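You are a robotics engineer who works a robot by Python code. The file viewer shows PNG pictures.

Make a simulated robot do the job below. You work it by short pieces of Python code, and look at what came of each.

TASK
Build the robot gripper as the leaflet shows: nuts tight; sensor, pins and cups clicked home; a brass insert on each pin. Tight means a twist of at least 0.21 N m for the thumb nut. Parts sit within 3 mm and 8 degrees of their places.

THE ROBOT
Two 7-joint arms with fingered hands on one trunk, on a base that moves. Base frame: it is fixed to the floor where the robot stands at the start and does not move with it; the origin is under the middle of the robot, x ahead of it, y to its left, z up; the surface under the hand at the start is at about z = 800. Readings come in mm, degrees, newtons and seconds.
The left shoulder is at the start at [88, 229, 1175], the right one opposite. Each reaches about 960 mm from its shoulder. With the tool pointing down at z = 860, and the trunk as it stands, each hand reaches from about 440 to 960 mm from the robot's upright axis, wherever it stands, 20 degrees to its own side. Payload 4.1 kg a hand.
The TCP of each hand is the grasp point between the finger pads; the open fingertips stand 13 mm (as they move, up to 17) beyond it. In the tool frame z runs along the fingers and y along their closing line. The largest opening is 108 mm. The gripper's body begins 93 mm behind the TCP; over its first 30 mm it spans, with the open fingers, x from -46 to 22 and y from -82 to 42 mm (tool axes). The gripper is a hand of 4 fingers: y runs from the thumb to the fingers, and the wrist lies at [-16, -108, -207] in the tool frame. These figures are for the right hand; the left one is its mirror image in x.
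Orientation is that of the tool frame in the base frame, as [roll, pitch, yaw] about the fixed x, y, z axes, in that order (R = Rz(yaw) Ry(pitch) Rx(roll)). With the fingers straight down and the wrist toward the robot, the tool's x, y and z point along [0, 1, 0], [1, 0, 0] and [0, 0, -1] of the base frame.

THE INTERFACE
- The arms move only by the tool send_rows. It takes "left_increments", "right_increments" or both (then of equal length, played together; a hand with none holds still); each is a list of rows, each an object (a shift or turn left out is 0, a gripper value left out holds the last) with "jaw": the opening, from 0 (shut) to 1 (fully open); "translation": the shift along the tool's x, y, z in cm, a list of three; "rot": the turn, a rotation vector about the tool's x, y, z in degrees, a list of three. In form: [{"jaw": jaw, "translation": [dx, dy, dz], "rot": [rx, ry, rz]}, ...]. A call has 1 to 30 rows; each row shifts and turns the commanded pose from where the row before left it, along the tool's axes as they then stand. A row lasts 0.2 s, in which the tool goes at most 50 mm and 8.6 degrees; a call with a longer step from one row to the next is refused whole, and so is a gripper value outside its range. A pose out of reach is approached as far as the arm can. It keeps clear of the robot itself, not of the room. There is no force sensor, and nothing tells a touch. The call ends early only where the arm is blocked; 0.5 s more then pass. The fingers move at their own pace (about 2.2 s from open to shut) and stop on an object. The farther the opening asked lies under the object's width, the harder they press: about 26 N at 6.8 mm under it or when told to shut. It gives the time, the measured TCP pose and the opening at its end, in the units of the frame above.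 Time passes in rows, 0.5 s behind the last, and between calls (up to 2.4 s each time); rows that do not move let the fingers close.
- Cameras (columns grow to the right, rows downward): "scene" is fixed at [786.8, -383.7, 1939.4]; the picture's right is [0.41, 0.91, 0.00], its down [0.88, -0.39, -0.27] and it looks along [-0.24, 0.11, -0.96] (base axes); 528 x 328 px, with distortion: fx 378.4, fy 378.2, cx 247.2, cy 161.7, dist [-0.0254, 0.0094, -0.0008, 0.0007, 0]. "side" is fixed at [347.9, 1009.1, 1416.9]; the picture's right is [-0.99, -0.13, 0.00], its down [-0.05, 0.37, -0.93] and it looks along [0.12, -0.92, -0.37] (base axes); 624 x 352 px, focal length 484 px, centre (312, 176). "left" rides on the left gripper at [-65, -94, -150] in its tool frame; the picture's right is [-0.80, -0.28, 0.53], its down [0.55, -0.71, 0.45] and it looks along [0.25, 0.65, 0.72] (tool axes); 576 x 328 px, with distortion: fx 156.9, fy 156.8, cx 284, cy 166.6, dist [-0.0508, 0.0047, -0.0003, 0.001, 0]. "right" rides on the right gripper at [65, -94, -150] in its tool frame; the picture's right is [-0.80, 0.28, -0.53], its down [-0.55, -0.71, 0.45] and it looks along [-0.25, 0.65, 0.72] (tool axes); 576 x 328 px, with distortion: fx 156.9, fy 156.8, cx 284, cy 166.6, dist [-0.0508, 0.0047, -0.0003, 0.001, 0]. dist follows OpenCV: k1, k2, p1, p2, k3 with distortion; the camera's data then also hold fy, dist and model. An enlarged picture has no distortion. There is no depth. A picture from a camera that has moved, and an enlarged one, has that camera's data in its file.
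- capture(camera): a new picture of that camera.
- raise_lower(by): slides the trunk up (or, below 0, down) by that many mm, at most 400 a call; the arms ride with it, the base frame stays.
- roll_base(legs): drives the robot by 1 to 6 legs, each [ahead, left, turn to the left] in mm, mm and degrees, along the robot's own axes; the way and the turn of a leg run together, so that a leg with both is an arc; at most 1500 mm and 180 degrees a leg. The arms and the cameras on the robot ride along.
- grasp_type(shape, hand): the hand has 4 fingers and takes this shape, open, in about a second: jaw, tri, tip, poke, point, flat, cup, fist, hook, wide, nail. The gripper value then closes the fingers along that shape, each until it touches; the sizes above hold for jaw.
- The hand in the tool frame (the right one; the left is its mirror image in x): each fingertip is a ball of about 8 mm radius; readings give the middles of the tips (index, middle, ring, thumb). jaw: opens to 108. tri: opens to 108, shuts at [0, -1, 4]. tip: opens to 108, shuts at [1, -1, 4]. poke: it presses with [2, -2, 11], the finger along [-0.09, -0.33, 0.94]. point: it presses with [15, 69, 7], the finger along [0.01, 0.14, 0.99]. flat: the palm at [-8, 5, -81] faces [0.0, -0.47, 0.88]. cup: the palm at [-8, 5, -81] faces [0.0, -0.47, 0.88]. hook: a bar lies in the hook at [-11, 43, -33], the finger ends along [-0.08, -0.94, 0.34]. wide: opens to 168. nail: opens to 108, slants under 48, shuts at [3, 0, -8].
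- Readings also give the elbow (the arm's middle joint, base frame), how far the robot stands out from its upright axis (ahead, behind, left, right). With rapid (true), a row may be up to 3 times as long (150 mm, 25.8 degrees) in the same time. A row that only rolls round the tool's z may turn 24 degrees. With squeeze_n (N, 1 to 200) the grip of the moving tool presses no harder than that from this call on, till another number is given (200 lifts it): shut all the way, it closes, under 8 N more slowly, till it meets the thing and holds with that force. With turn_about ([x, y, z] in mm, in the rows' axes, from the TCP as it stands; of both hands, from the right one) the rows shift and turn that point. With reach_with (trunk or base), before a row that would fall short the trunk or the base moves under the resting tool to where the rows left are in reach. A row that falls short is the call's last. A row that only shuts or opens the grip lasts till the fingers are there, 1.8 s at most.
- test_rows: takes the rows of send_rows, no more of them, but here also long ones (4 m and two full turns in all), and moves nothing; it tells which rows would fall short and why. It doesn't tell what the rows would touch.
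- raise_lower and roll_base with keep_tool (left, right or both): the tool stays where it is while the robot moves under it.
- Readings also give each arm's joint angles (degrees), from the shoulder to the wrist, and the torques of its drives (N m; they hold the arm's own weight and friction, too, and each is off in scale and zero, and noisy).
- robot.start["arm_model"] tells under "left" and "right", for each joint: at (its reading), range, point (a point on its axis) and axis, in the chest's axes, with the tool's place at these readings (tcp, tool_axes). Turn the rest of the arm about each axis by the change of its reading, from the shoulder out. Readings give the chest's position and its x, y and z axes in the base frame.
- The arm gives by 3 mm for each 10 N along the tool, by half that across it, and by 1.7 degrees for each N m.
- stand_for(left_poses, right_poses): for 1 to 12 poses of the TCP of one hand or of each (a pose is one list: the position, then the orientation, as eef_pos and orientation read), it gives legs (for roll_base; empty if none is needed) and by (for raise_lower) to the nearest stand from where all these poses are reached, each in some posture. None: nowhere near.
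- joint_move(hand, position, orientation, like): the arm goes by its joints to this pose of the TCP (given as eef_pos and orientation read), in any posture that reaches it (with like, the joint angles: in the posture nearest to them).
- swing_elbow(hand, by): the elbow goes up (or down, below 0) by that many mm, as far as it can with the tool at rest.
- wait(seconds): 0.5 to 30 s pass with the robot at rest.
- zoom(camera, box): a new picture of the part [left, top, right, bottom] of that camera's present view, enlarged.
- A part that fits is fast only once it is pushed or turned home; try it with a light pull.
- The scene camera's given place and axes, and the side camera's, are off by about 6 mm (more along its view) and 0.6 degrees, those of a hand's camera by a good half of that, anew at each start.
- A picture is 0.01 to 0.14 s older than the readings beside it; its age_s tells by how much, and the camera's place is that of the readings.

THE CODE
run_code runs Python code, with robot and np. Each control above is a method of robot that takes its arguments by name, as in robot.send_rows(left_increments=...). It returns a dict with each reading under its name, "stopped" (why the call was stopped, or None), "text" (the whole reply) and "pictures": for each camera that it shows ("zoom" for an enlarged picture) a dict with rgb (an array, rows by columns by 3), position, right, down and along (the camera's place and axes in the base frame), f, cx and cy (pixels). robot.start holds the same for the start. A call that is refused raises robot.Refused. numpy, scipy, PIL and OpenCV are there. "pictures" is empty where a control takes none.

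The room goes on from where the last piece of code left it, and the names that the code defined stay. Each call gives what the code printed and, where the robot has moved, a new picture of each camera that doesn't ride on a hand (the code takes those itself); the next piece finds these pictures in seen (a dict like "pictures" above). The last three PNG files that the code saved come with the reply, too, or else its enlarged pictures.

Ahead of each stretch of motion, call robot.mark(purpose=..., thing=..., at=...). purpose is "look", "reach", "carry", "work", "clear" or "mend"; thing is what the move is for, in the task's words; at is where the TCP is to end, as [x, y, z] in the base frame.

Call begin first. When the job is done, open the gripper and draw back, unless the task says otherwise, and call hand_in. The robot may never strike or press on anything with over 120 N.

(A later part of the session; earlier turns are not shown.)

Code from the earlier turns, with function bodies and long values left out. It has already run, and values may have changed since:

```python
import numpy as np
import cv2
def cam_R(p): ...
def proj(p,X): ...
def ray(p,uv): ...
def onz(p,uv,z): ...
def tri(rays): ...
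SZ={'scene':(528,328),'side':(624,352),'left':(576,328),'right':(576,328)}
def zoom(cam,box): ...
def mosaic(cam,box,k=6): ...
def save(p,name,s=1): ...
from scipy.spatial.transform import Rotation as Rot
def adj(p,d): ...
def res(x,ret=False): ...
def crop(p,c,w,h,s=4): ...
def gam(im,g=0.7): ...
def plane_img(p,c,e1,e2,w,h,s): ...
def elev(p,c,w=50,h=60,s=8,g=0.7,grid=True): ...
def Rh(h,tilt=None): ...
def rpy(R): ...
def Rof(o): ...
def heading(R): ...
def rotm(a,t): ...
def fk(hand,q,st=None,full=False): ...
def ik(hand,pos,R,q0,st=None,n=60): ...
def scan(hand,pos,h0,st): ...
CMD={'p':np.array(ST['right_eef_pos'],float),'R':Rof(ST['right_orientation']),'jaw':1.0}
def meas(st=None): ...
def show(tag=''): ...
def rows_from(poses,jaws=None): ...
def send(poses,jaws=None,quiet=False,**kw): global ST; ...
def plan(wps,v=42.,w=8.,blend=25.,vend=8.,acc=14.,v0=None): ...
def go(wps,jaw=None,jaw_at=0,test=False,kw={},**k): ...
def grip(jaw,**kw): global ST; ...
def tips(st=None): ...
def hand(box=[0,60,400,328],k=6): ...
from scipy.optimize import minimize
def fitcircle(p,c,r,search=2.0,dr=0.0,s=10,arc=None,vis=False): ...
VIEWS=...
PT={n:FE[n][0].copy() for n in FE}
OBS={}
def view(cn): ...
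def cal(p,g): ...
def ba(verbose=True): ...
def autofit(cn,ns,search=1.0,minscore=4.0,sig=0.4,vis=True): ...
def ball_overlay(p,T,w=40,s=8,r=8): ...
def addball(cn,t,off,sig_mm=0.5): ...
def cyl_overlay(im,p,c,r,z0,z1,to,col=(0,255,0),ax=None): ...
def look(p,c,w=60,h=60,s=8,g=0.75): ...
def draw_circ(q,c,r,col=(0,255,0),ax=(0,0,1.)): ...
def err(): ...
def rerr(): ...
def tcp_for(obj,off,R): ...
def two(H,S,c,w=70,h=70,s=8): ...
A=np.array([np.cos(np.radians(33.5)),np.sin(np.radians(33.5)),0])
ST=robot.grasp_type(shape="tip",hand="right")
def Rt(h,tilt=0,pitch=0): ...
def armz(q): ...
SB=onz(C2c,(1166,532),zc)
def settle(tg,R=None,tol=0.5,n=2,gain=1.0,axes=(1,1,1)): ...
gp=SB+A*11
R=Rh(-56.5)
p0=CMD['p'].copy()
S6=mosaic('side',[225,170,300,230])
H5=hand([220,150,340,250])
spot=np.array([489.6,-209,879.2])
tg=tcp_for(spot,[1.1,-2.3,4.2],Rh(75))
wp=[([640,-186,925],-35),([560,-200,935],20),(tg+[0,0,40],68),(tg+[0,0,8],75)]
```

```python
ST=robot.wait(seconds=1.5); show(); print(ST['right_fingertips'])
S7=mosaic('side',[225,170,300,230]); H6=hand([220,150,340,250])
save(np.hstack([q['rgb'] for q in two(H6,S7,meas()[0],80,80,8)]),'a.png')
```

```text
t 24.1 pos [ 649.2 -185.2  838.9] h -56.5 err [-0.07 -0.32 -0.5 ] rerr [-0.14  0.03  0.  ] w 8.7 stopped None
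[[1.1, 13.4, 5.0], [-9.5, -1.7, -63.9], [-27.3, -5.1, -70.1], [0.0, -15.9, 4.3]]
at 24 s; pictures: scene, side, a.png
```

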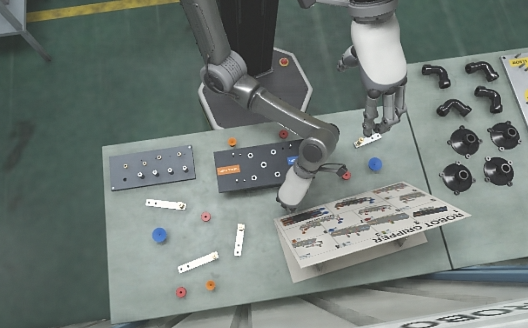

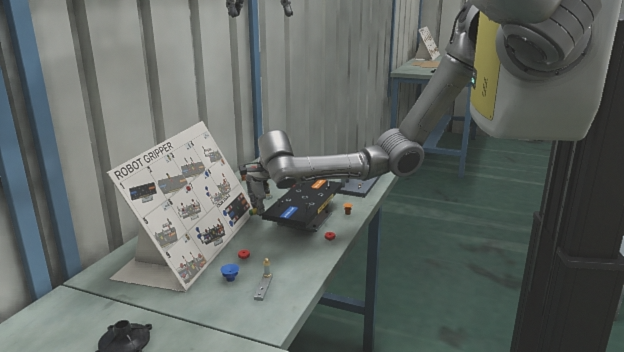

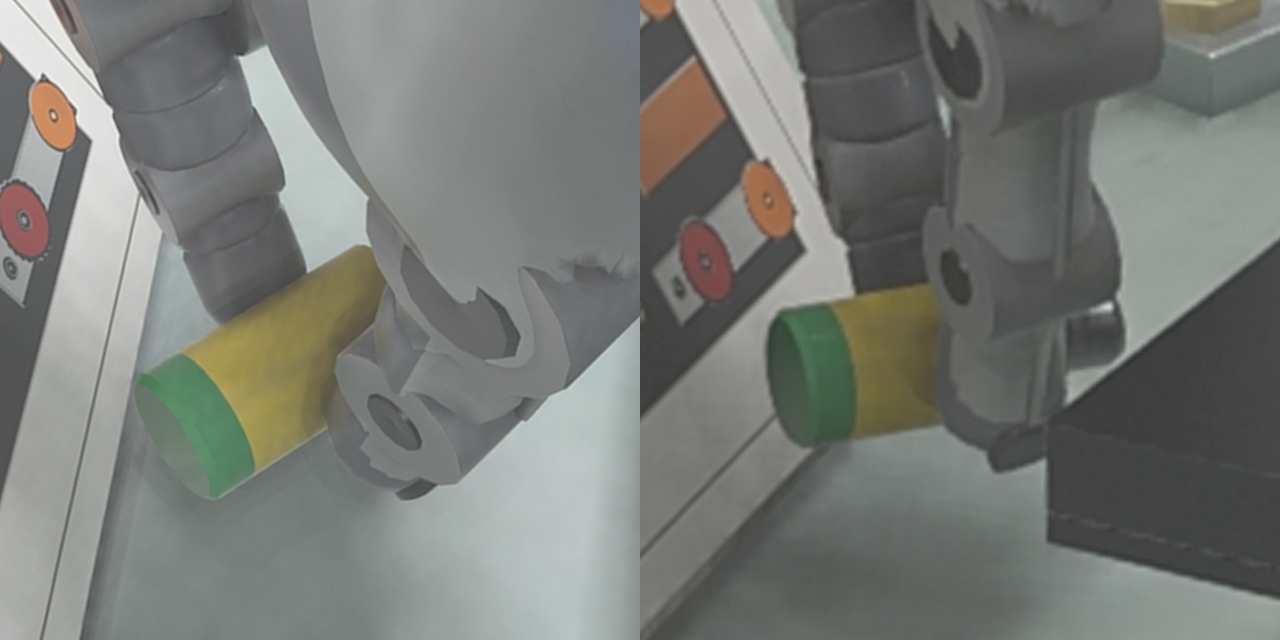

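```python
MODEL={'sen':dict(seg=[(0,9,28,9),(28,9,32.3,9),(-8.5,5,0,5)],circ=[(0,9),(28,9),(33,8.4),(-10,4)]),
       'pin':dict(seg=[(0.7,7,29.3,7),(30,2.3,40.5,2.3),(-8.5,4,0,4)],circ=[(0.5,7),(30,6.3),(-10,3)]),
       }
def basis(ax):
    ax=np.asarray(ax,float); ax=ax/np.linalg.norm(ax); t=np.array([0,1.,0]) if abs(ax[1])<0.8 else np.array([0,0,1.])
    e1=np.cross(t,ax); e1/=np.linalg.norm(e1); return e1,np.cross(ax,e1),ax
def contour(m,c,ax,cam):
    e1,e2,ax=basis(ax); Ps=[];Ts=[]
    for s0,r0,s1,r1 in m['seg']:
        n=max(3,int(np.hypot(s1-s0,r1-r0)/0.8)); t=np.linspace(0,1,n)[:,None]
        d=cam-(c+ax*(s0+s1)/2); dp=d-ax*(d@ax); L=np.linalg.norm(dp); u=dp/L; v=np.cross(ax,u)
        k=((r0+r1)/2+(r1-r0)/(s1-s0+1e-9)*(d@ax))/L
        if abs(k)>=0.98: k=np.sign(k)*0.98
        for sg in (-1,1):
            e=u*k+v*sg*np.sqrt(1-k*k); a=c+ax*s0+e*r0; b=c+ax*s1+e*r1
            Ps.append(a+(b-a)*t); Ts.append(np.tile((b-a)/np.linalg.norm(b-a),(n,1)))
    for cc in m['circ']:
        s,r=cc[:2]; n=max(16,int(r*6)); th=np.linspace(0,2*np.pi,n,endpoint=False)[:,None]
        if len(cc)>2:
            d=cam-c; a0=np.arctan2(d@e2,d@e1); th=a0+np.linspace(-1.45,1.45,n//2)[:,None]+(np.pi if cc[2]=='b' else 0)
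        Ps.append(c+ax*s+r*(np.cos(th)*e1+np.sin(th)*e2)); Ts.append(-np.sin(th)*e1+np.cos(th)*e2)
    return np.vstack(Ps),np.vstack(Ts)
def grads(q,sig):
    f=np.sqrt(q['rgb'].astype(np.float32)+5)*8; f=cv2.GaussianBlur(f,(0,0),sig)
    return cv2.Sobel(f,cv2.CV_32F,1,0)/8*sig*4,cv2.Sobel(f,cv2.CV_32F,0,1)/8*sig*4
def edge_score(q,G,P,T):
    uv=proj(q,P); t=proj(q,P+T*0.1)-uv; t/=np.linalg.norm(t,axis=1)[:,None]+1e-9
    mx,my=uv[:,0].astype(np.float32)[None],uv[:,1].astype(np.float32)[None]
    a=cv2.remap(G[0],mx,my,cv2.INTER_LINEAR)[0]; b=cv2.remap(G[1],mx,my,cv2.INTER_LINEAR)[0]
    g=np.linalg.norm(-a*t[:,1:2]+b*t[:,0:1],axis=1); tt=np.linalg.norm(a*t[:,0:1]+b*t[:,1:2],axis=1)
    return np.sqrt(np.maximum(g-0.7*tt,0)+1).sum()
def fitpart(cams,m,c,ax,mid=15,w=70,s=8,tilt=True,rng=1.5,trng=4,free=(1,1,1),draw=True,seed=0):
    c=np.asarray(c,float); e1,e2,ax=basis(ax); cm=c+ax*mid
    qs=[look(p,cm,w,w,s) for p in cams]
    def pose(x):
        a=ax+(e1*x[3]+e2*x[4])*np.pi/180*3*tilt; a/=np.linalg.norm(a); return cm+x[:3]*free-a*mid,a
    def f(x,Gs):
        cc,a=pose(x); return -sum(edge_score(q,G,*contour(m,cc,a,q['position'])) for q,G in zip(qs,Gs))
    G1=[grads(q,s*0.45) for q in qs]; G2=[grads(q,s*0.17) for q in qs]
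    rs=np.random.RandomState(seed); X=rs.uniform(-1,1,(300,5))*[rng,rng,rng,trng/3,trng/3]; X[0]=0
    v=np.array([f(x,G1) for x in X]); best=None
    for x in X[np.argsort(v)[:3]]:
        for Gs,st in ((G1,0.5),(G2,0.25)):
            r=minimize(f,x,args=(Gs,),method='Nelder-Mead',options=dict(initial_simplex=np.vstack([x,x+np.eye(5)*st]),xatol=0.02,fatol=0.05,maxfev=250)); x=r.x
        if best is None or r.fun<best.fun: best=r
    cc,a=pose(best.x)
    if draw:
        for q in qs: draw_part(q,m,cc,a)
    return cc,a,qs
def draw_part(q,m,c,a,col=(255,0,0)):
    P,T=contour(m,c,a,q['position'])
    for u in proj(q,P): cv2.circle(q['rgb'],(int(u[0]*16),int(u[1]*16)),14,col,-1,cv2.LINE_AA,4)
def intool(c,a):
    p,R=meas(); return R.T@(c-p),R.T@a
p,R=meas()
import time; t0=time.time()
c,a,qs=fitpart([cal(H6,'right'),cal(S7,'side')],MODEL['sen'],p+R@[-11,-1.2,4.5],R@[1,0,0.05])
print(time.time()-t0,c,a,intool(c,a),intool(c+a*12,a)[0])
save(np.hstack([q['rgb'] for q in qs]),'a.png')
```

```text
1.3801171779632568 [ 640.45 -189.93  835.03] [0.81 0.59 0.02] (array([-9.9 , -0.89,  3.89]), array([ 1.  , -0.05, -0.02])) [ 2.08 -1.48  3.67]
at 24 s; pictures: a.png
```

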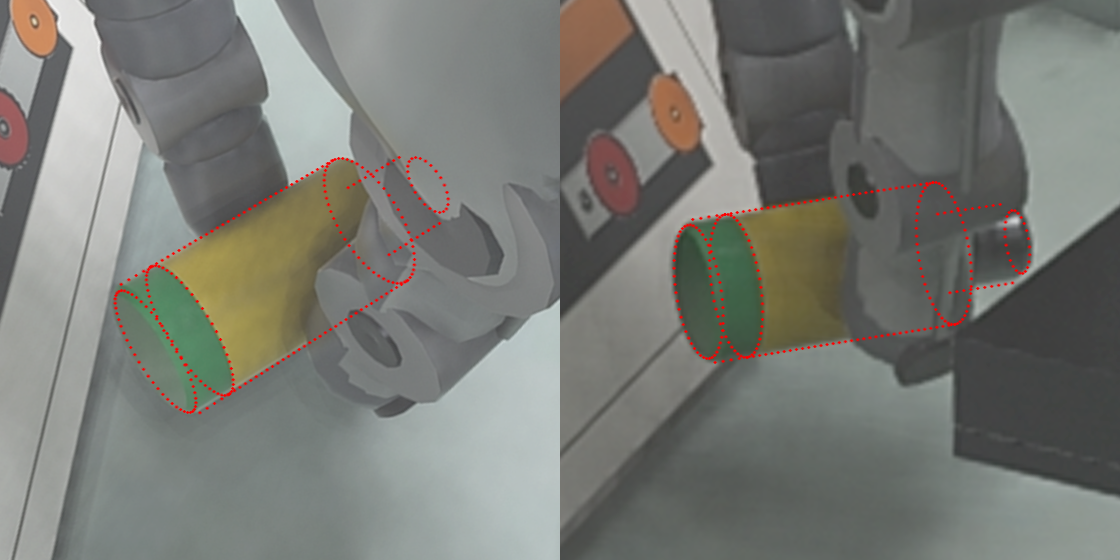

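```python
tg=tcp_for(spot+[0,0,0.6],[1.1,-1.4,3.7],Rh(75))
wp=[([640,-186,925],-35),([560,-200,935],20),(tg+[0,0,40],68),(tg+[0,0,6],75)]
go(wp,v=36,vend=5); print(ST['right_fingertips'],ST['right_joint angles'])
S7=mosaic('side',[270,160,345,220]); H7=hand([100,100,400,328])
p,R=meas()
c,a,qs=fitpart([cal(H7,'right'),cal(S7,'side')],MODEL['sen'],p+R@[-9.9,-.9,3.9],R@[1,-0.05,-0.02])
print(c,a,intool(c,a))
save(np.hstack([q['rgb'] for q in qs]),'a.png'); save(H7,'b.png',0.5)
```

```text
t 29.0 pos [ 491.8 -207.8  891.6] h 75.1 err [0.78 0.13 2.1 ] rerr [ 0.17 -0.15  0.1 ] w 8.7 stopped None
[[1.1, 13.4, 5.0], [-9.5, -1.7, -63.9], [-27.3, -5.1, -70.1], [0.0, -15.9, 4.3]] [16.8, 50.4, -36.5, 119.3, 66.4, -62.2, -28.0]
[ 501.63 -211.19  885.83] [-0.97  0.23  0.  ] (array([-10.36,  -0.77,   5.78]), array([ 1.  , -0.03, -0.01]))
at 29 s; pictures: scene, side, a.png, b.png
```

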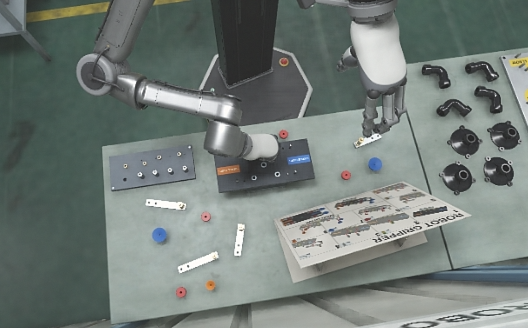

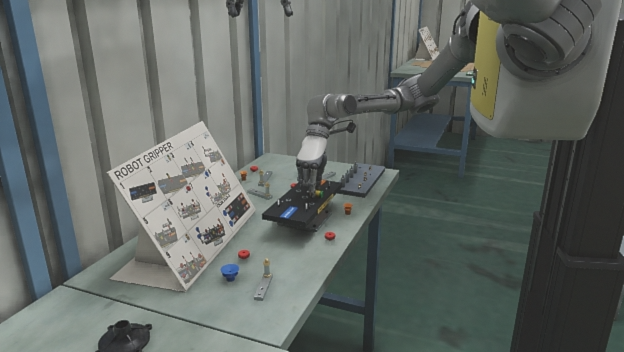

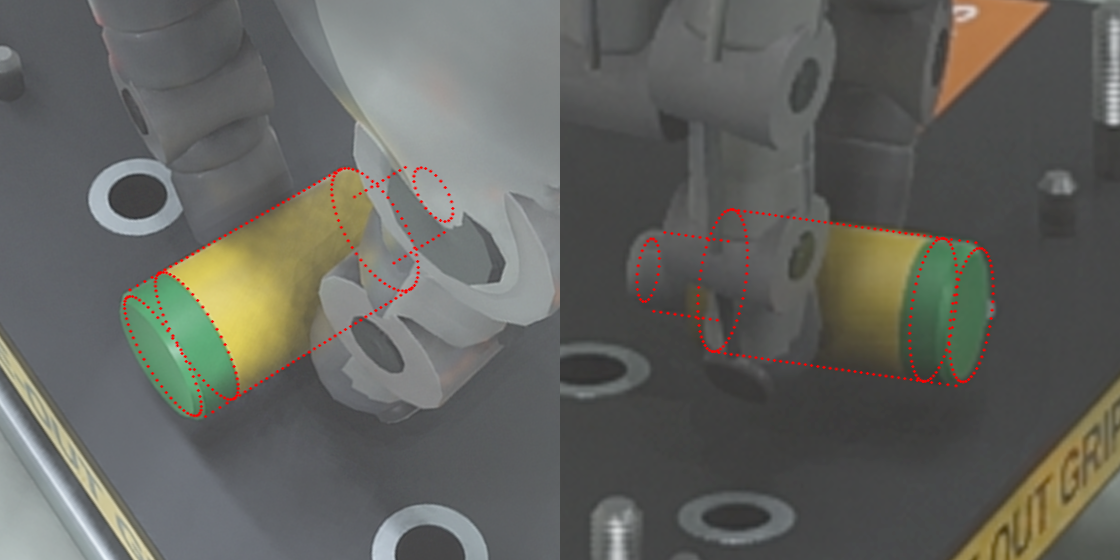

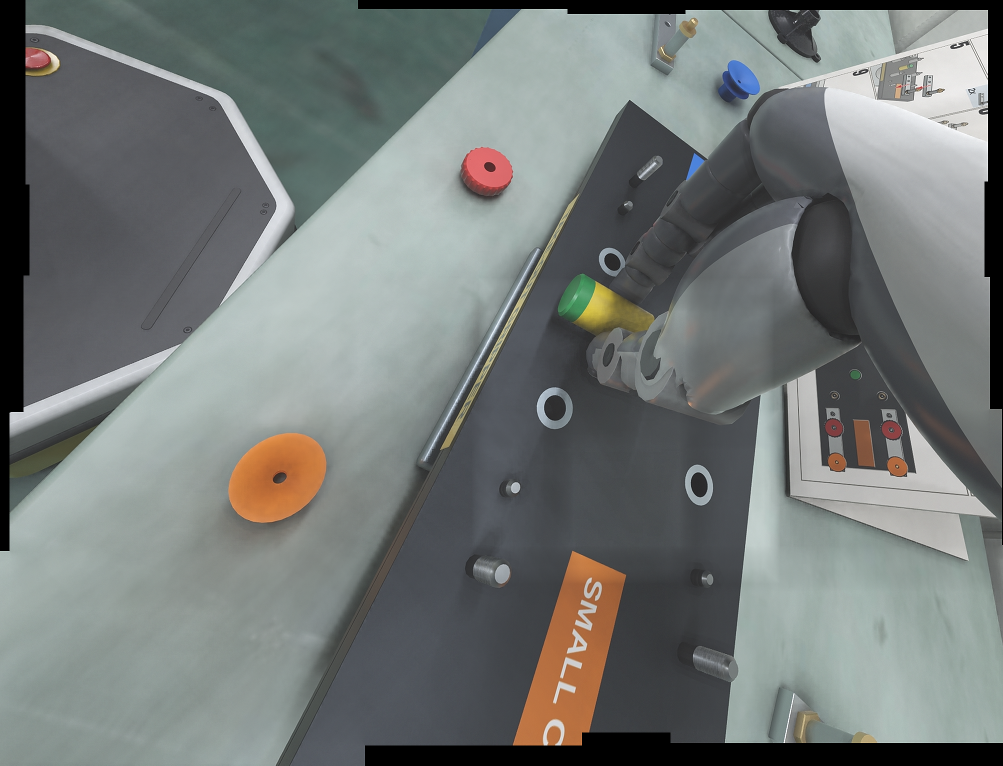

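```python
VIEWS['H7']=(H7,'right')
im=autofit('H7',['hBN','hON','hOF','n1','o1r','b2r'],3.0,sig=0.4)
for n,uv in dict(sON=(502.5,574),dON=(515,488),sBN=(657,161),cBN=(630,100),dOF=(709,579.5)).items(): OBS['H7',n]=(np.array(uv)/0.5,2.5)
ba()
c,a,qs=fitpart([view('H7'),cal(S7,'side')],MODEL['sen'],p+R@[-9.9,-.9,3.9],R@[1,-0.05,-0.02],rng=2.5)
print(c,a,intool(c,a))
save(np.hstack([q['rgb'] for q in qs]),'a.png'); save(im,'b.png')
for n in ('hC','hBN','hON','hOF','sBN','sON','sOF','p1s','p2s','p3s','p4s','n1'): print(n,PT[n])
```

```text
scene [-0.55 -4.16 -0.89 -0.96  0.24  0.18] sd [0.71 1.08 0.67 0.05 0.04 0.04]
side [ 1.08  0.72  0.95 -0.39 -0.11 -0.08] sd [1.01 0.56 1.08 0.02 0.04 0.03]
left [ 2.67 -0.23 -0.58  0.32 -0.23  0.09] sd [0.38 0.33 0.36 0.03 0.03 0.03]
right [-0.82 -0.26  4.03  0.11  0.17 -0.17] sd [0.24 0.28 0.32 0.04 0.04 0.04]
HR [-0.11 -0.91 -0.32 -0.09  0.03 -0.01]
H1 [-0.16  0.12  0.38  0.04 -0.03  0.09]
H3 [ 0.15  0.1  -0.23  0.03  0.04  0.02]
H4 [-0.07  0.11  0.27 -0.    0.04 -0.03]
H7 [ 0.18  0.11 -0.05  0.02 -0.08 -0.07]
Bc n 40 med 0.17 worst []
C1 n 29 med 0.12 worst []
Bs n 24 med 0.17 worst []
('S1', (np.float64(405.0), np.float64(-618.0), np.float64(883.0))) [-0.2 -0.4]
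('S1', (np.float64(401.0), np.float64(-636.0), np.float64(883.0))) [-0.48  1.33]
('S1', (np.float64(350.0), np.float64(-614.0), np.float64(883.0))) [1.27 0.86]
HL n 30 med 0.18 worst []
HR n 44 med 0.17 worst []
H1 n 21 med 0.21 worst []
('H1', (np.float64(405.0), np.float64(-618.0), np.float64(883.0))) [ 0.46 -1.68]
('H1', (np.float64(401.0), np.float64(-636.0), np.float64(883.0))) [ 0.04 -2.7 ]
H3 n 13 med 0.21 worst []
H4 n 6 med 0.23 worst []
H7 n 11 med 0.46 worst []
[ 502.28 -211.57  885.68] [-0.97  0.22  0.01] (array([-11.09,  -0.96,   5.93]), array([ 1.  , -0.03, -0.01]))
hC [ 519.35 -217.15  870.  ]
hBN [ 494.89 -174.72  870.01]
hON [ 476.93 -241.62  870.02]
hOF [ 543.8  -259.62  870.03]
sBN [ 502.79 -124.79  893.44]
sON [ 458.74 -288.94  893.44]
sOF [ 535.74 -309.65  893.44]
p1s [ 426.57 -435.31  846.9 ]
p2s [ 414.86 -478.74  846.9 ]
p3s [ 403.16 -522.17  846.89]
p4s [ 391.49 -565.55  846.9 ]
n1 [ 438.75 -108.98  816.04]
at 29 s; pictures: a.png, b.png
```

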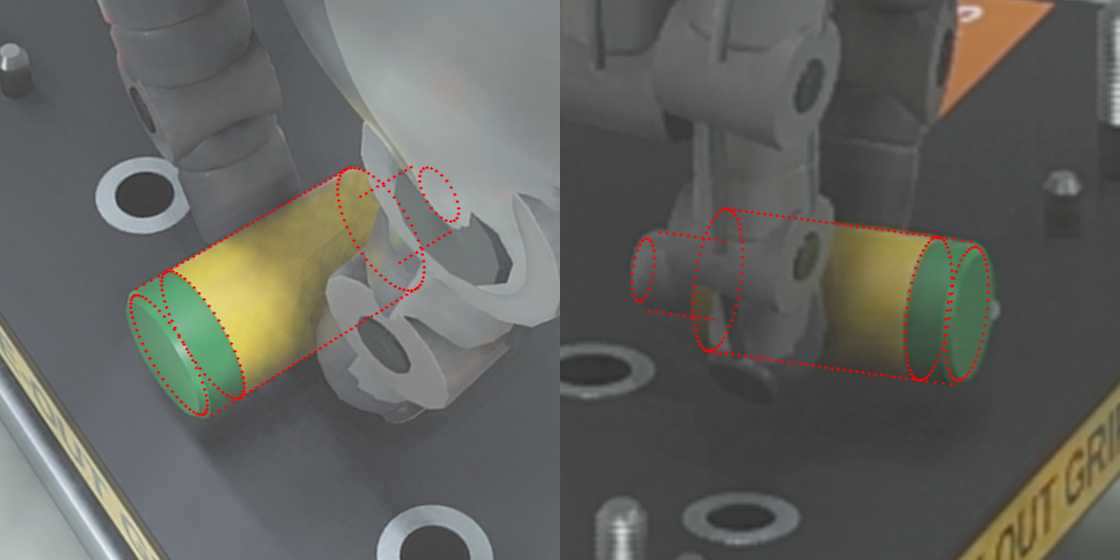

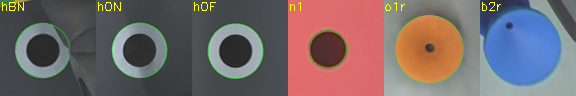

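```python
send([(CMD['p']+[0,0,-4.5],CMD['R']),(CMD['p']+[0,0,-7.2],CMD['R'])])
grip(0.235)
S8=mosaic('side',[270,160,345,220]); H8=hand([200,130,340,270])
c,a,qs=fitpart([cal(H8,'right'),cal(S8,'side')],MODEL['sen'],[502.3,-211.6,879],[-.97,.22,0],rng=2.5)
print(c,a,intool(c,a))
save(np.hstack([q['rgb'] for q in qs]),'a.png')
```

```text
t 29.9 pos [ 492.4 -206.8  883.5] h 75.1 err [1.38 1.13 1.2 ] rerr [ 0.17 -0.15  0.1 ] w 9.2 stopped None
grip t 31.6 pos [ 491.2 -207.3  884.2] h 75.1 err [0.18 0.63 1.9 ] rerr [ 0.07 -0.12  0.1 ] w 28.5 stopped None
  tips [[-0.4, 21.2, 3.3], [-9.2, -3.5, -53.0], [-27.0, -8.4, -60.5], [-1.7, -20.7, 3.1]]
[ 502.46 -213.91  877.03] [-0.98  0.19  0.07] (array([-12.57,  -3.5 ,   7.18]), array([ 1.  , -0.07, -0.07]))
at 32 s; pictures: scene, side, a.png
```

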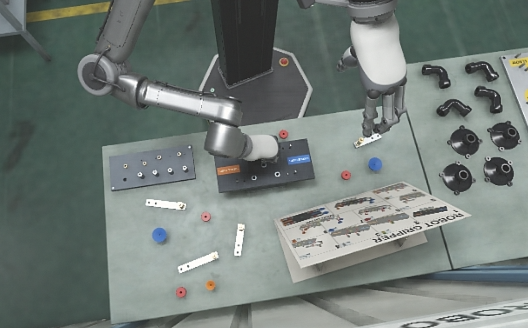

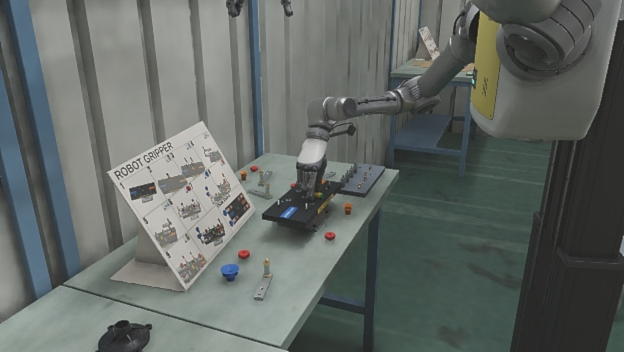

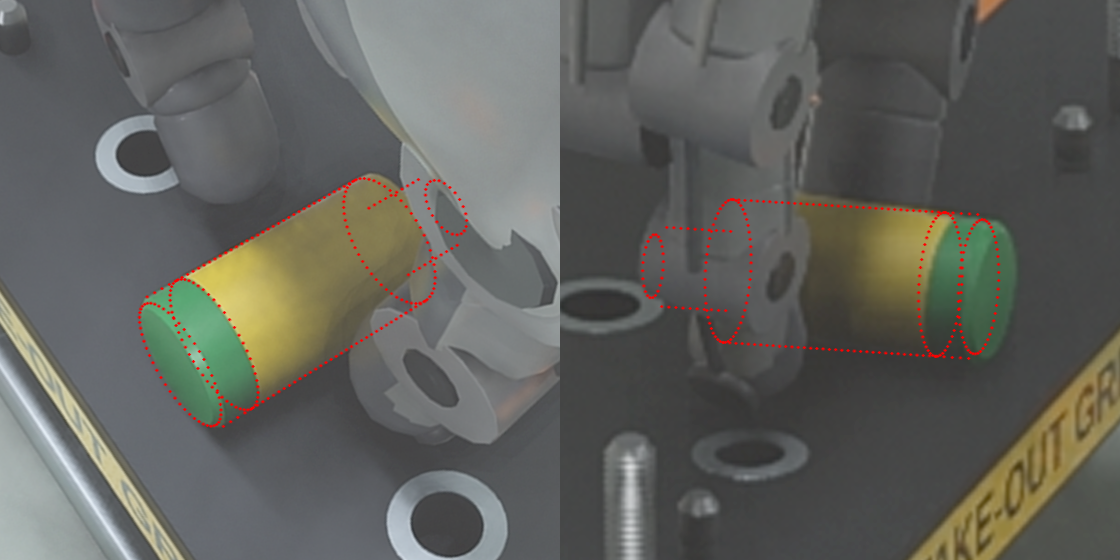

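```python
def fitgen(cams,m,pose,x0,rng,look_at,w=70,s=8,N=400,draw=True):
    qs=[look(p,look_at,w,w,s) for p in cams]; x0=np.array(x0,float); rng=np.array(rng,float); n=len(x0)
    def f(x,Gs):
        cc,a=pose(x0+x*rng); return -sum(edge_score(q,G,*contour(m,cc,a,q['position'])) for q,G in zip(qs,Gs))
    G1=[grads(q,s*0.35) for q in qs]; G2=[grads(q,s*0.17) for q in qs]
    X=np.random.RandomState(0).uniform(-1,1,(N,n)); X[0]=0
    v=np.array([f(x,G1) for x in X]); best=None
    for x in X[np.argsort(v)[:6]]:
        for Gs,st in ((G1,0.2),(G2,0.1)):
            r=minimize(f,x,args=(Gs,),method='Nelder-Mead',options=dict(initial_simplex=np.vstack([x,x+np.eye(n)*st]),xatol=0.01,fatol=0.05,maxfev=200)); x=r.x
        if best is None or r.fun<best.fun: best=r
    x=x0+best.x*rng; cc,a=pose(x)
    if draw:
        for q in qs: draw_part(q,m,cc,a)
    return x,cc,a,qs
MODEL['sen']=dict(seg=[(0,9,28,9),(28,9,32.3,9),(-8.5,5,0,5)],circ=[(0,9,'f'),(28,9,'f'),(33,8.4),(32.4,9,'b')])
def lying(x,z=879.0):
    a=np.array([np.cos(np.radians(x[2])),np.sin(np.radians(x[2])),0]); return np.array([x[0],x[1],z])-a*25,a
x,c,a,qs=fitgen([cal(H8,'right'),cal(S8,'side')],MODEL['sen'],lying,[477,-208,168],[3,3,6],[486,-210,879])
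print(x,c,a,intool(c+a*19,a))
save(np.hstack([q['rgb'] for q in qs]),'a.png')
hh=x[2]-90
def pivot_poses(pt0,pt1,off,R0,R1,n):
    rv=Rot.from_matrix(R1@R0.T).as_rotvec(); out=[]
    for t in (np.arange(n)+1)/n:
        t=t*0.6+0.4*(3*t*t-2*t**3)
        R=Rot.from_rotvec(rv*t).as_matrix()@R0; out.append((pt0+(pt1-pt0)*t-R@off,R))
    return out
off=np.array([0.8,-1.0,4.0]); R1=Rt(hh,55)
pt0=CMD['p']+CMD['R']@off; pt1=c+a*19+[0,0,1.5]-err()
ps=pivot_poses(pt0,pt1,off,CMD['R'],R1,9)
r=robot.test_rows(right_increments=rows_from(ps)); print(r['text'])
ps2=pivot_poses(pt1+[0,0,40],np.array([519,-217,915.]),off,R1,Rt(0,-35),18)
r=robot.test_rows(right_increments=rows_from(ps+[(ps[-1][0]+[0,0,40],R1)]+ps2)); print(r['text'])
```

```text
[ 477.45 -209.12  166.47] [ 501.76 -214.96  879.  ] [-0.97  0.23  0.  ] (array([ 6.83, -5.15,  5.18]), array([ 1.  , -0.02, -0.  ]))
every row is in reach
right fingertips at the last pose, as now bent (base frame): [[489.0, -190.0, 880.0], [444.0, -204.0, 919.0], [446.0, -209.0, 939.0], [479.0, -230.0, 882.0]]
every row is in reach
right fingertips at the last pose, as now bent (base frame): [[541.0, -217.0, 916.0], [516.0, -256.0, 956.0], [512.0, -276.0, 953.0], [499.0, -218.0, 916.0]]
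at 32 s; pictures: scene, side, a.png
```

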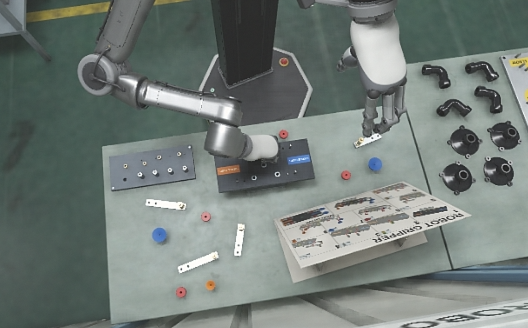

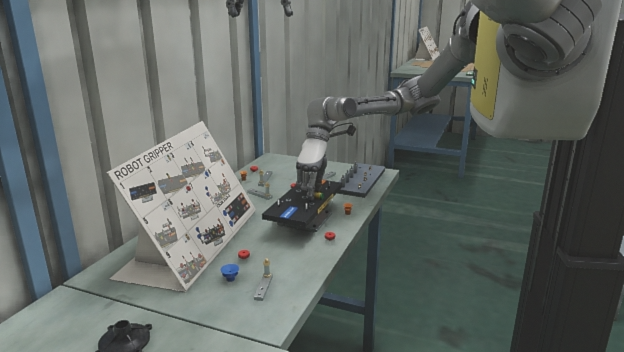

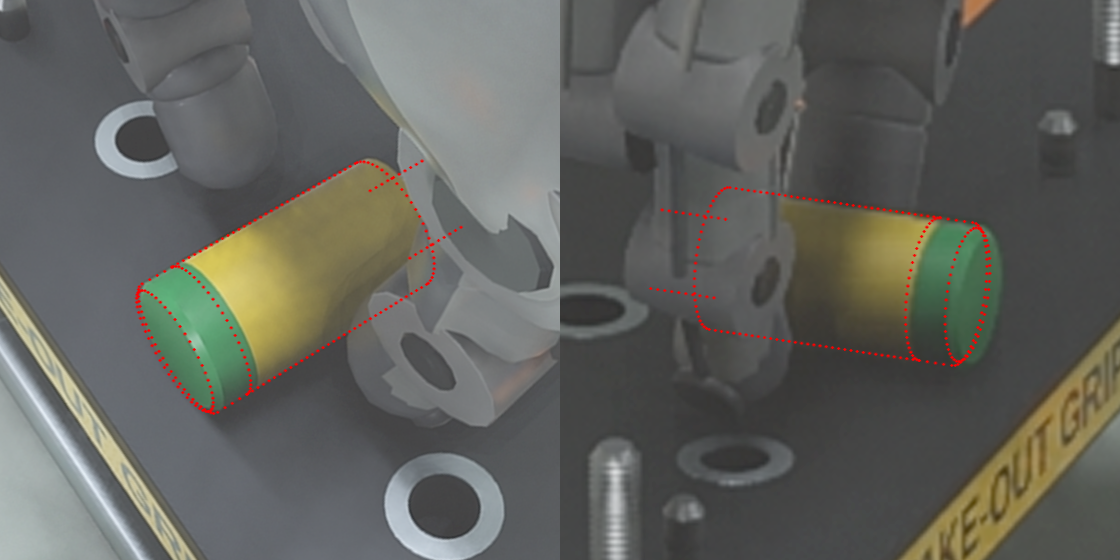

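```python
ps=[(p_+[0,0,3*np.sin(np.pi*(i+1)/9)],R_) for i,(p_,R_) in enumerate(ps)]
send(ps); print(ST['right_joint angles'],ST['right_elbow'],tips())
S8=mosaic('side',[270,160,345,220]); H8=hand([200,130,340,270]); C3=mosaic('scene',[215,140,303,195])
x,c,a,qs=fitgen([cal(H8,'right'),cal(S8,'side'),cal(C3,'scene')],MODEL['sen'],lying,x,[3,3,6],[486,-210,879])
print(x,c,a,intool(c+a*19,a))
save(np.hstack([q['rgb'] for q in qs]),'a.png')
```

```text
t 34.0 pos [ 480.2 -208.1  883.3] h 76.4 err [-0.41  1.42  1.75] rerr [-0.2   0.15 -0.1 ] w 27.9 stopped None
[-13.5, 34.7, -36.0, 122.4, -4.1, -29.7, -41.4] [4.7, -441.2, 1023.8] [[ 488.76 -189.19  881.24]
 [ 443.65 -202.69  920.17]
 [ 445.26 -208.04  940.21]
 [ 478.74 -229.05  882.99]]
[ 476.82 -209.18  167.31] [ 501.21 -214.68  879.  ] [-0.98  0.22  0.  ] (array([ 1.82, -1.73,  4.91]), array([ 0.57, -0.02, -0.82]))
at 34 s; pictures: scene, side, a.png
```

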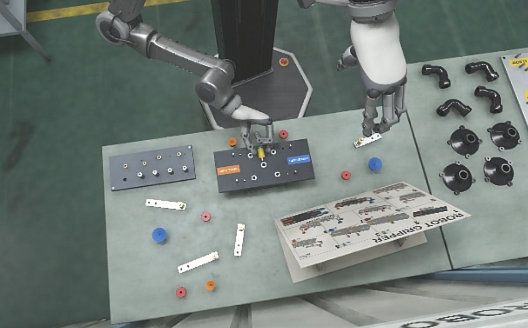

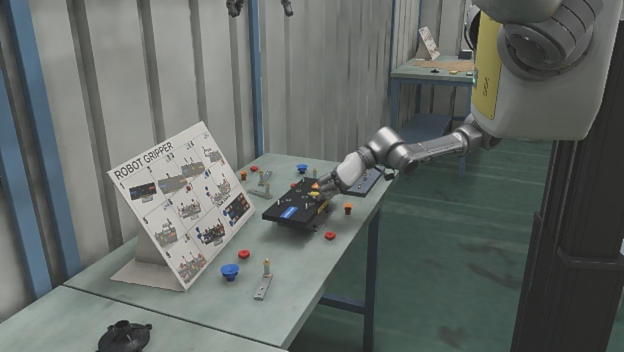

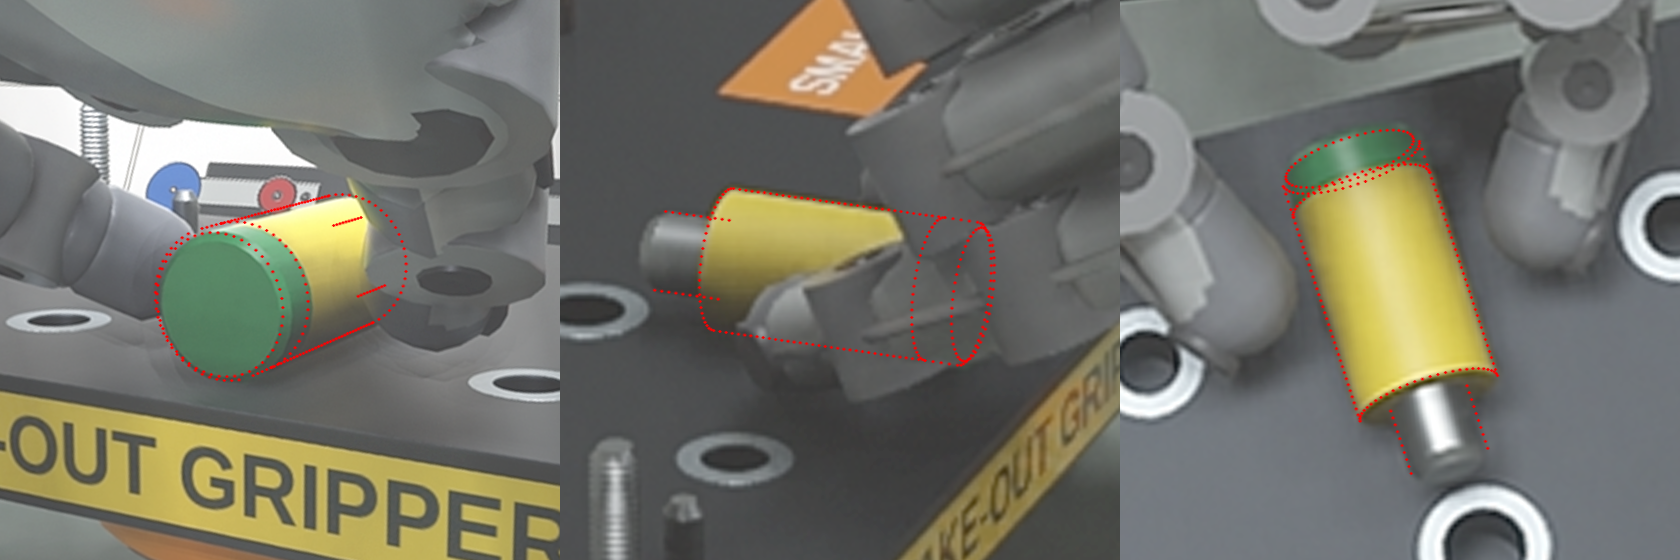

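```python
MODEL['sen']=dict(seg=[(0,9,28.2,9),(28.2,9,33,9),(-8.5,5,0,5)],circ=[(0,9,'f'),(28.2,9,'f'),(33.8,8.2),(33,9,'b')])
send([(CMD['p']+[0,-0.6,-1.8],CMD['R'])])
def shut(sq,hold=3):
    global ST
    ST=robot.send_rows(right_increments=[{'jaw':0.0}]+[{}]*hold,squeeze_n=sq); CMD['jaw']=0; show('shut'); print('  tips',ST['right_fingertips'])
shut(6,4)
def views3(c,hb=None):
    c=np.asarray(c,float)
    out=[]
    for cam in ('right','side','scene'):
        base=robot.capture(camera=cam)['pictures'][cam]; u,v=proj(cal(base,cam),c); W,H=SZ[cam]
        k=6
        if cam=='right': box=[u-60,v-50,u+60,v+50]
        else: box=[u-W/12,v-H/12,u+W/12,v+H/12]
        box=[max(0,box[0]),max(0,box[1]),min(W,box[2]),min(H,box[3])]
        out.append(cal(mosaic(cam,box),cam))
    return out
vs=views3([486,-210,879])
c,a,qs=fitpart(vs,MODEL['sen'],c,a); print(c,a,intool(c+a*19,a))
save(np.hstack([q['rgb'] for q in qs]),'a.png')
```

```text
t 34.6 pos [ 481.7 -209.5  881.7] h 76.4 err [1.09 0.62 1.95] rerr [-0.2   0.15 -0.1 ] w 27.9 stopped None
shut t 36.8 pos [ 481.7 -209.6  881.7] h 76.4 err [1.09 0.52 1.95] rerr [-0.2   0.15 -0.1 ] w 14.9 stopped None
  tips [[1.2, 13.8, 4.4], [-8.6, -2.9, -62.0], [-27.4, -5.8, -70.0], [-0.4, -15.9, 3.8]]
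[ 500.94 -215.94  878.83] [-0.98  0.21 -0.01] (array([ 1.87, -2.14,  2.78]), array([ 0.59, -0.03, -0.81]))
at 37 s; pictures: scene, side, a.png
```

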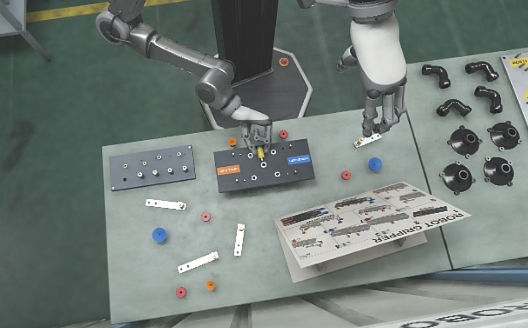

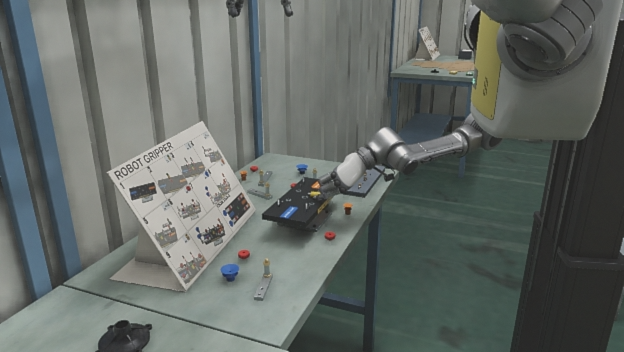

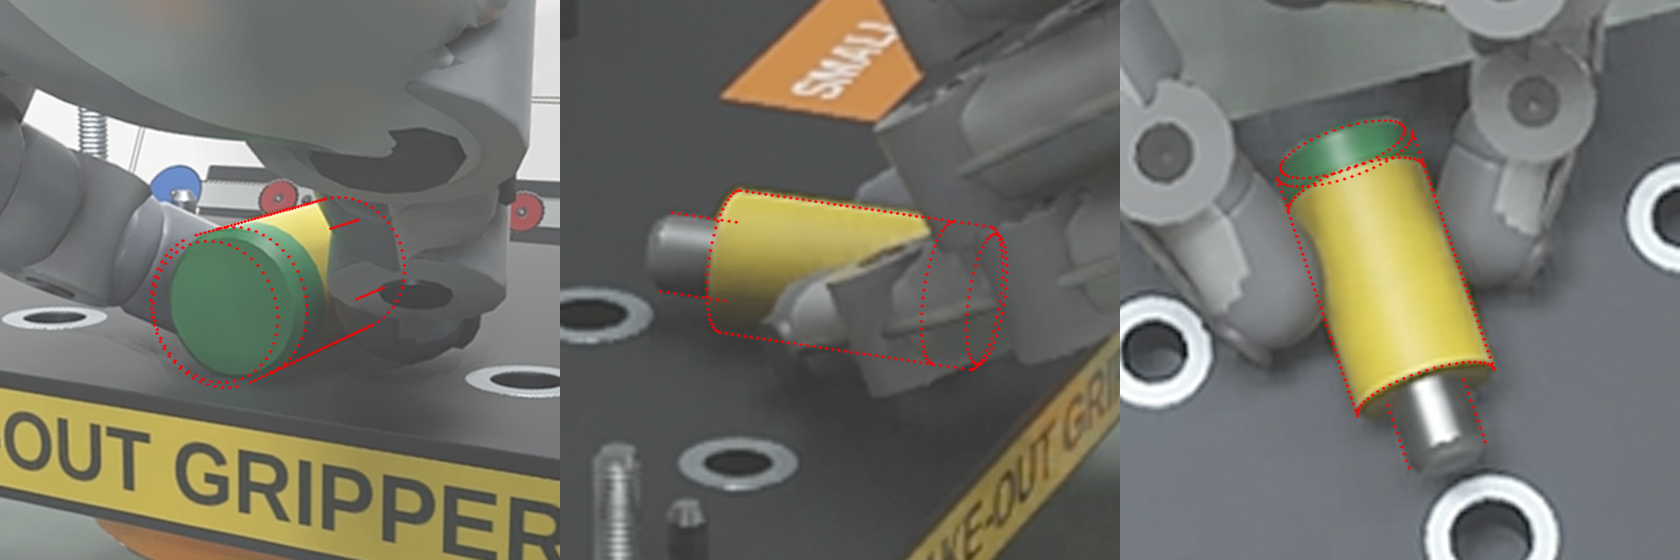

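```python
def align(R,a_tool,target=(0,0,1.)):
    v=R@a_tool; v/=np.linalg.norm(v); w=np.cross(v,target); n=np.linalg.norm(w)
    return R if n<1e-9 else Rot.from_rotvec(w/n*np.arctan2(n,v@np.array(target))).as_matrix()@R
ct,at=intool(c,a)
R2=align(Rt(0,-35),at); hov=PT['hC']+[0,0,16]-R2@ct
print(hov,rpy(R2))
robot.mark(purpose="carry",thing="sensor",at=[float(v) for v in hov-[0,0,16]])
Rm=Rot.from_rotvec(Rot.from_matrix(R2@CMD['R'].T).as_rotvec()*0.92).as_matrix()@CMD['R']
wp=[(CMD['p']+[0,0,22],None),(hov+[-3,0,22],Rm),(hov-[0.8,0.8,2],R2)]
go(wp,v=30,w=7.5,v0=4,vend=4,acc=8,blend=15,test=True)
go(wp,v=30,w=7.5,v0=4,vend=4,acc=8,blend=15); print(ST['right_fingertips'],ST['right_joint angles'])
p,R=meas(); vs=views3(p+R@ct)
c,a,qs=fitpart(vs,MODEL['sen'],p+R@ct,R@at,mid=10); print(c,a,intool(c,a),ct,at,'stub off',c-a*10-PT['hC'])
for q in qs: draw_circ(q,PT['hC'],8.25)
save(np.hstack([q['rgb'] for q in qs]),'a.png')
```

```text
[ 521.52 -220.29  906.09] [-178.06  -35.84   88.88]
20 every row is in reach
right fingertips at the last pose, as now bent (base frame): [[534.0, -218.0, 902.0], [519.0, -264.0, 951.0], [516.0, -284.0, 947.0], [505.0, -219.0, 903.0]]
 t 41.2 pos [ 521.9 -221.8  905.2] h -0.2 err [ 1.18 -0.71  1.11] rerr [-0.34 -0.19 -0.22] w 14.8 stopped None
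[[1.2, 13.8, 4.4], [-8.7, -3.1, -63.5], [-26.5, -4.6, -69.9], [-0.4, -15.9, 3.8]] [-2.4, 15.7, -2.6, 120.0, 38.9, -72.0, 24.7]
[ 519.16 -218.66  884.21] [0.01 0.   1.  ] (array([-9.68, -2.25, 18.95]), array([ 0.58, -0.01, -0.81])) [-9.25 -1.62 18.17] [ 0.59 -0.03 -0.81] stub off [-0.3  -1.54  4.22]
at 41 s; pictures: scene, side, a.png
```

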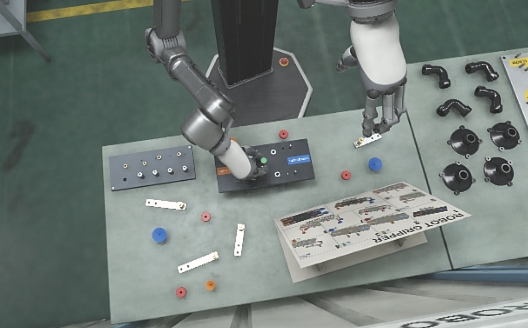

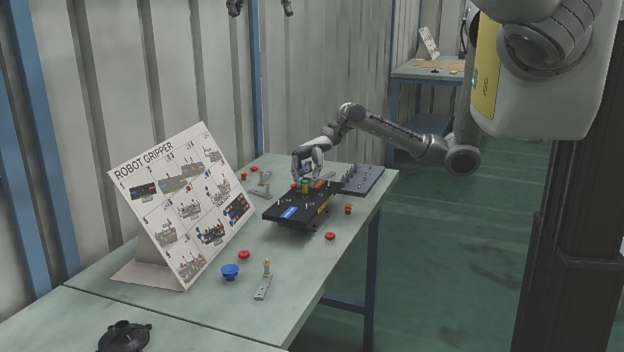

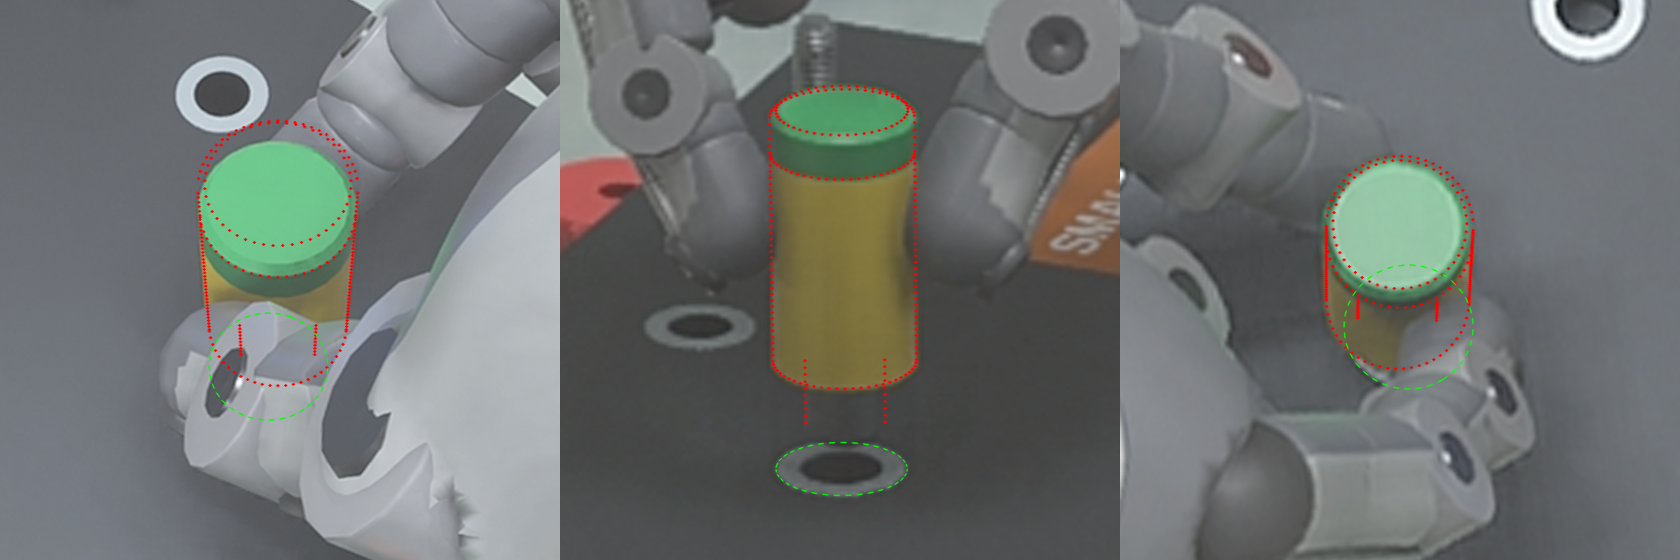

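```python
H9=hand([60,60,400,328]); VIEWS['H9']=(H9,'right')
im=autofit('H9',['hBN','hBF','n1','n2','o1r','b2r'],3.0,sig=0.4)
ba()
save(im,'b.png'); save(H9,'c.png',0.5)
vs=[view('H9'),cal(mosaic('side',[260,160,350,215]),'side'),cal(mosaic('scene',[215,135,303,190]),'scene')]
qs=[look(v,c+a*14,45,55,12) for v in vs]
for q in qs: draw_part(q,MODEL['sen'],c,a); draw_circ(q,PT['hC'],8.25)
save(np.hstack([q['rgb'] for q in qs]),'a.png')
```

```text
scene [-0.29 -4.24 -1.05 -0.97  0.25  0.2 ] sd [0.71 1.08 0.65 0.05 0.03 0.04]
side [ 1.49  0.7   0.64 -0.39 -0.1  -0.08] sd [1.01 0.54 1.07 0.02 0.04 0.03]
left [ 2.51 -0.12 -0.69  0.33 -0.23  0.1 ] sd [0.34 0.33 0.34 0.03 0.03 0.03]
right [-0.76 -0.47  3.86  0.1   0.2  -0.16] sd [0.22 0.27 0.28 0.04 0.04 0.04]
HR [-0.17 -0.8  -0.3  -0.08  0.01 -0.01]
H1 [-0.17  0.27  0.41  0.06 -0.05  0.09]
H3 [ 0.07  0.27 -0.21  0.05  0.04  0.02]
H4 [-0.09  0.31  0.17  0.03  0.04 -0.05]
H7 [ 0.12  0.14  0.07  0.02 -0.09 -0.08]
H9 [ 0.24 -1.1  -0.09 -0.11  0.04  0.02]
Bc n 40 med 0.17 worst []
C1 n 29 med 0.13 worst []
Bs n 24 med 0.18 worst []
('S1', (np.float64(405.0), np.float64(-618.0), np.float64(883.0))) [-0.26 -0.35]
('S1', (np.float64(401.0), np.float64(-636.0), np.float64(883.0))) [-0.52  1.38]
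('S1', (np.float64(350.0), np.float64(-614.0), np.float64(883.0))) [1.2  0.91]
HL n 30 med 0.18 worst []
HR n 44 med 0.17 worst []
H1 n 21 med 0.21 worst []
('H1', (np.float64(405.0), np.float64(-618.0), np.float64(883.0))) [ 0.47 -1.49]
('H1', (np.float64(401.0), np.float64(-636.0), np.float64(883.0))) [-0.   -2.53]
H3 n 13 med 0.16 worst []
H4 n 6 med 0.23 worst []
H7 n 11 med 0.43 worst []
H9 n 5 med 0.20 worst []
at 41 s; pictures: b.png, c.png, a.png
```

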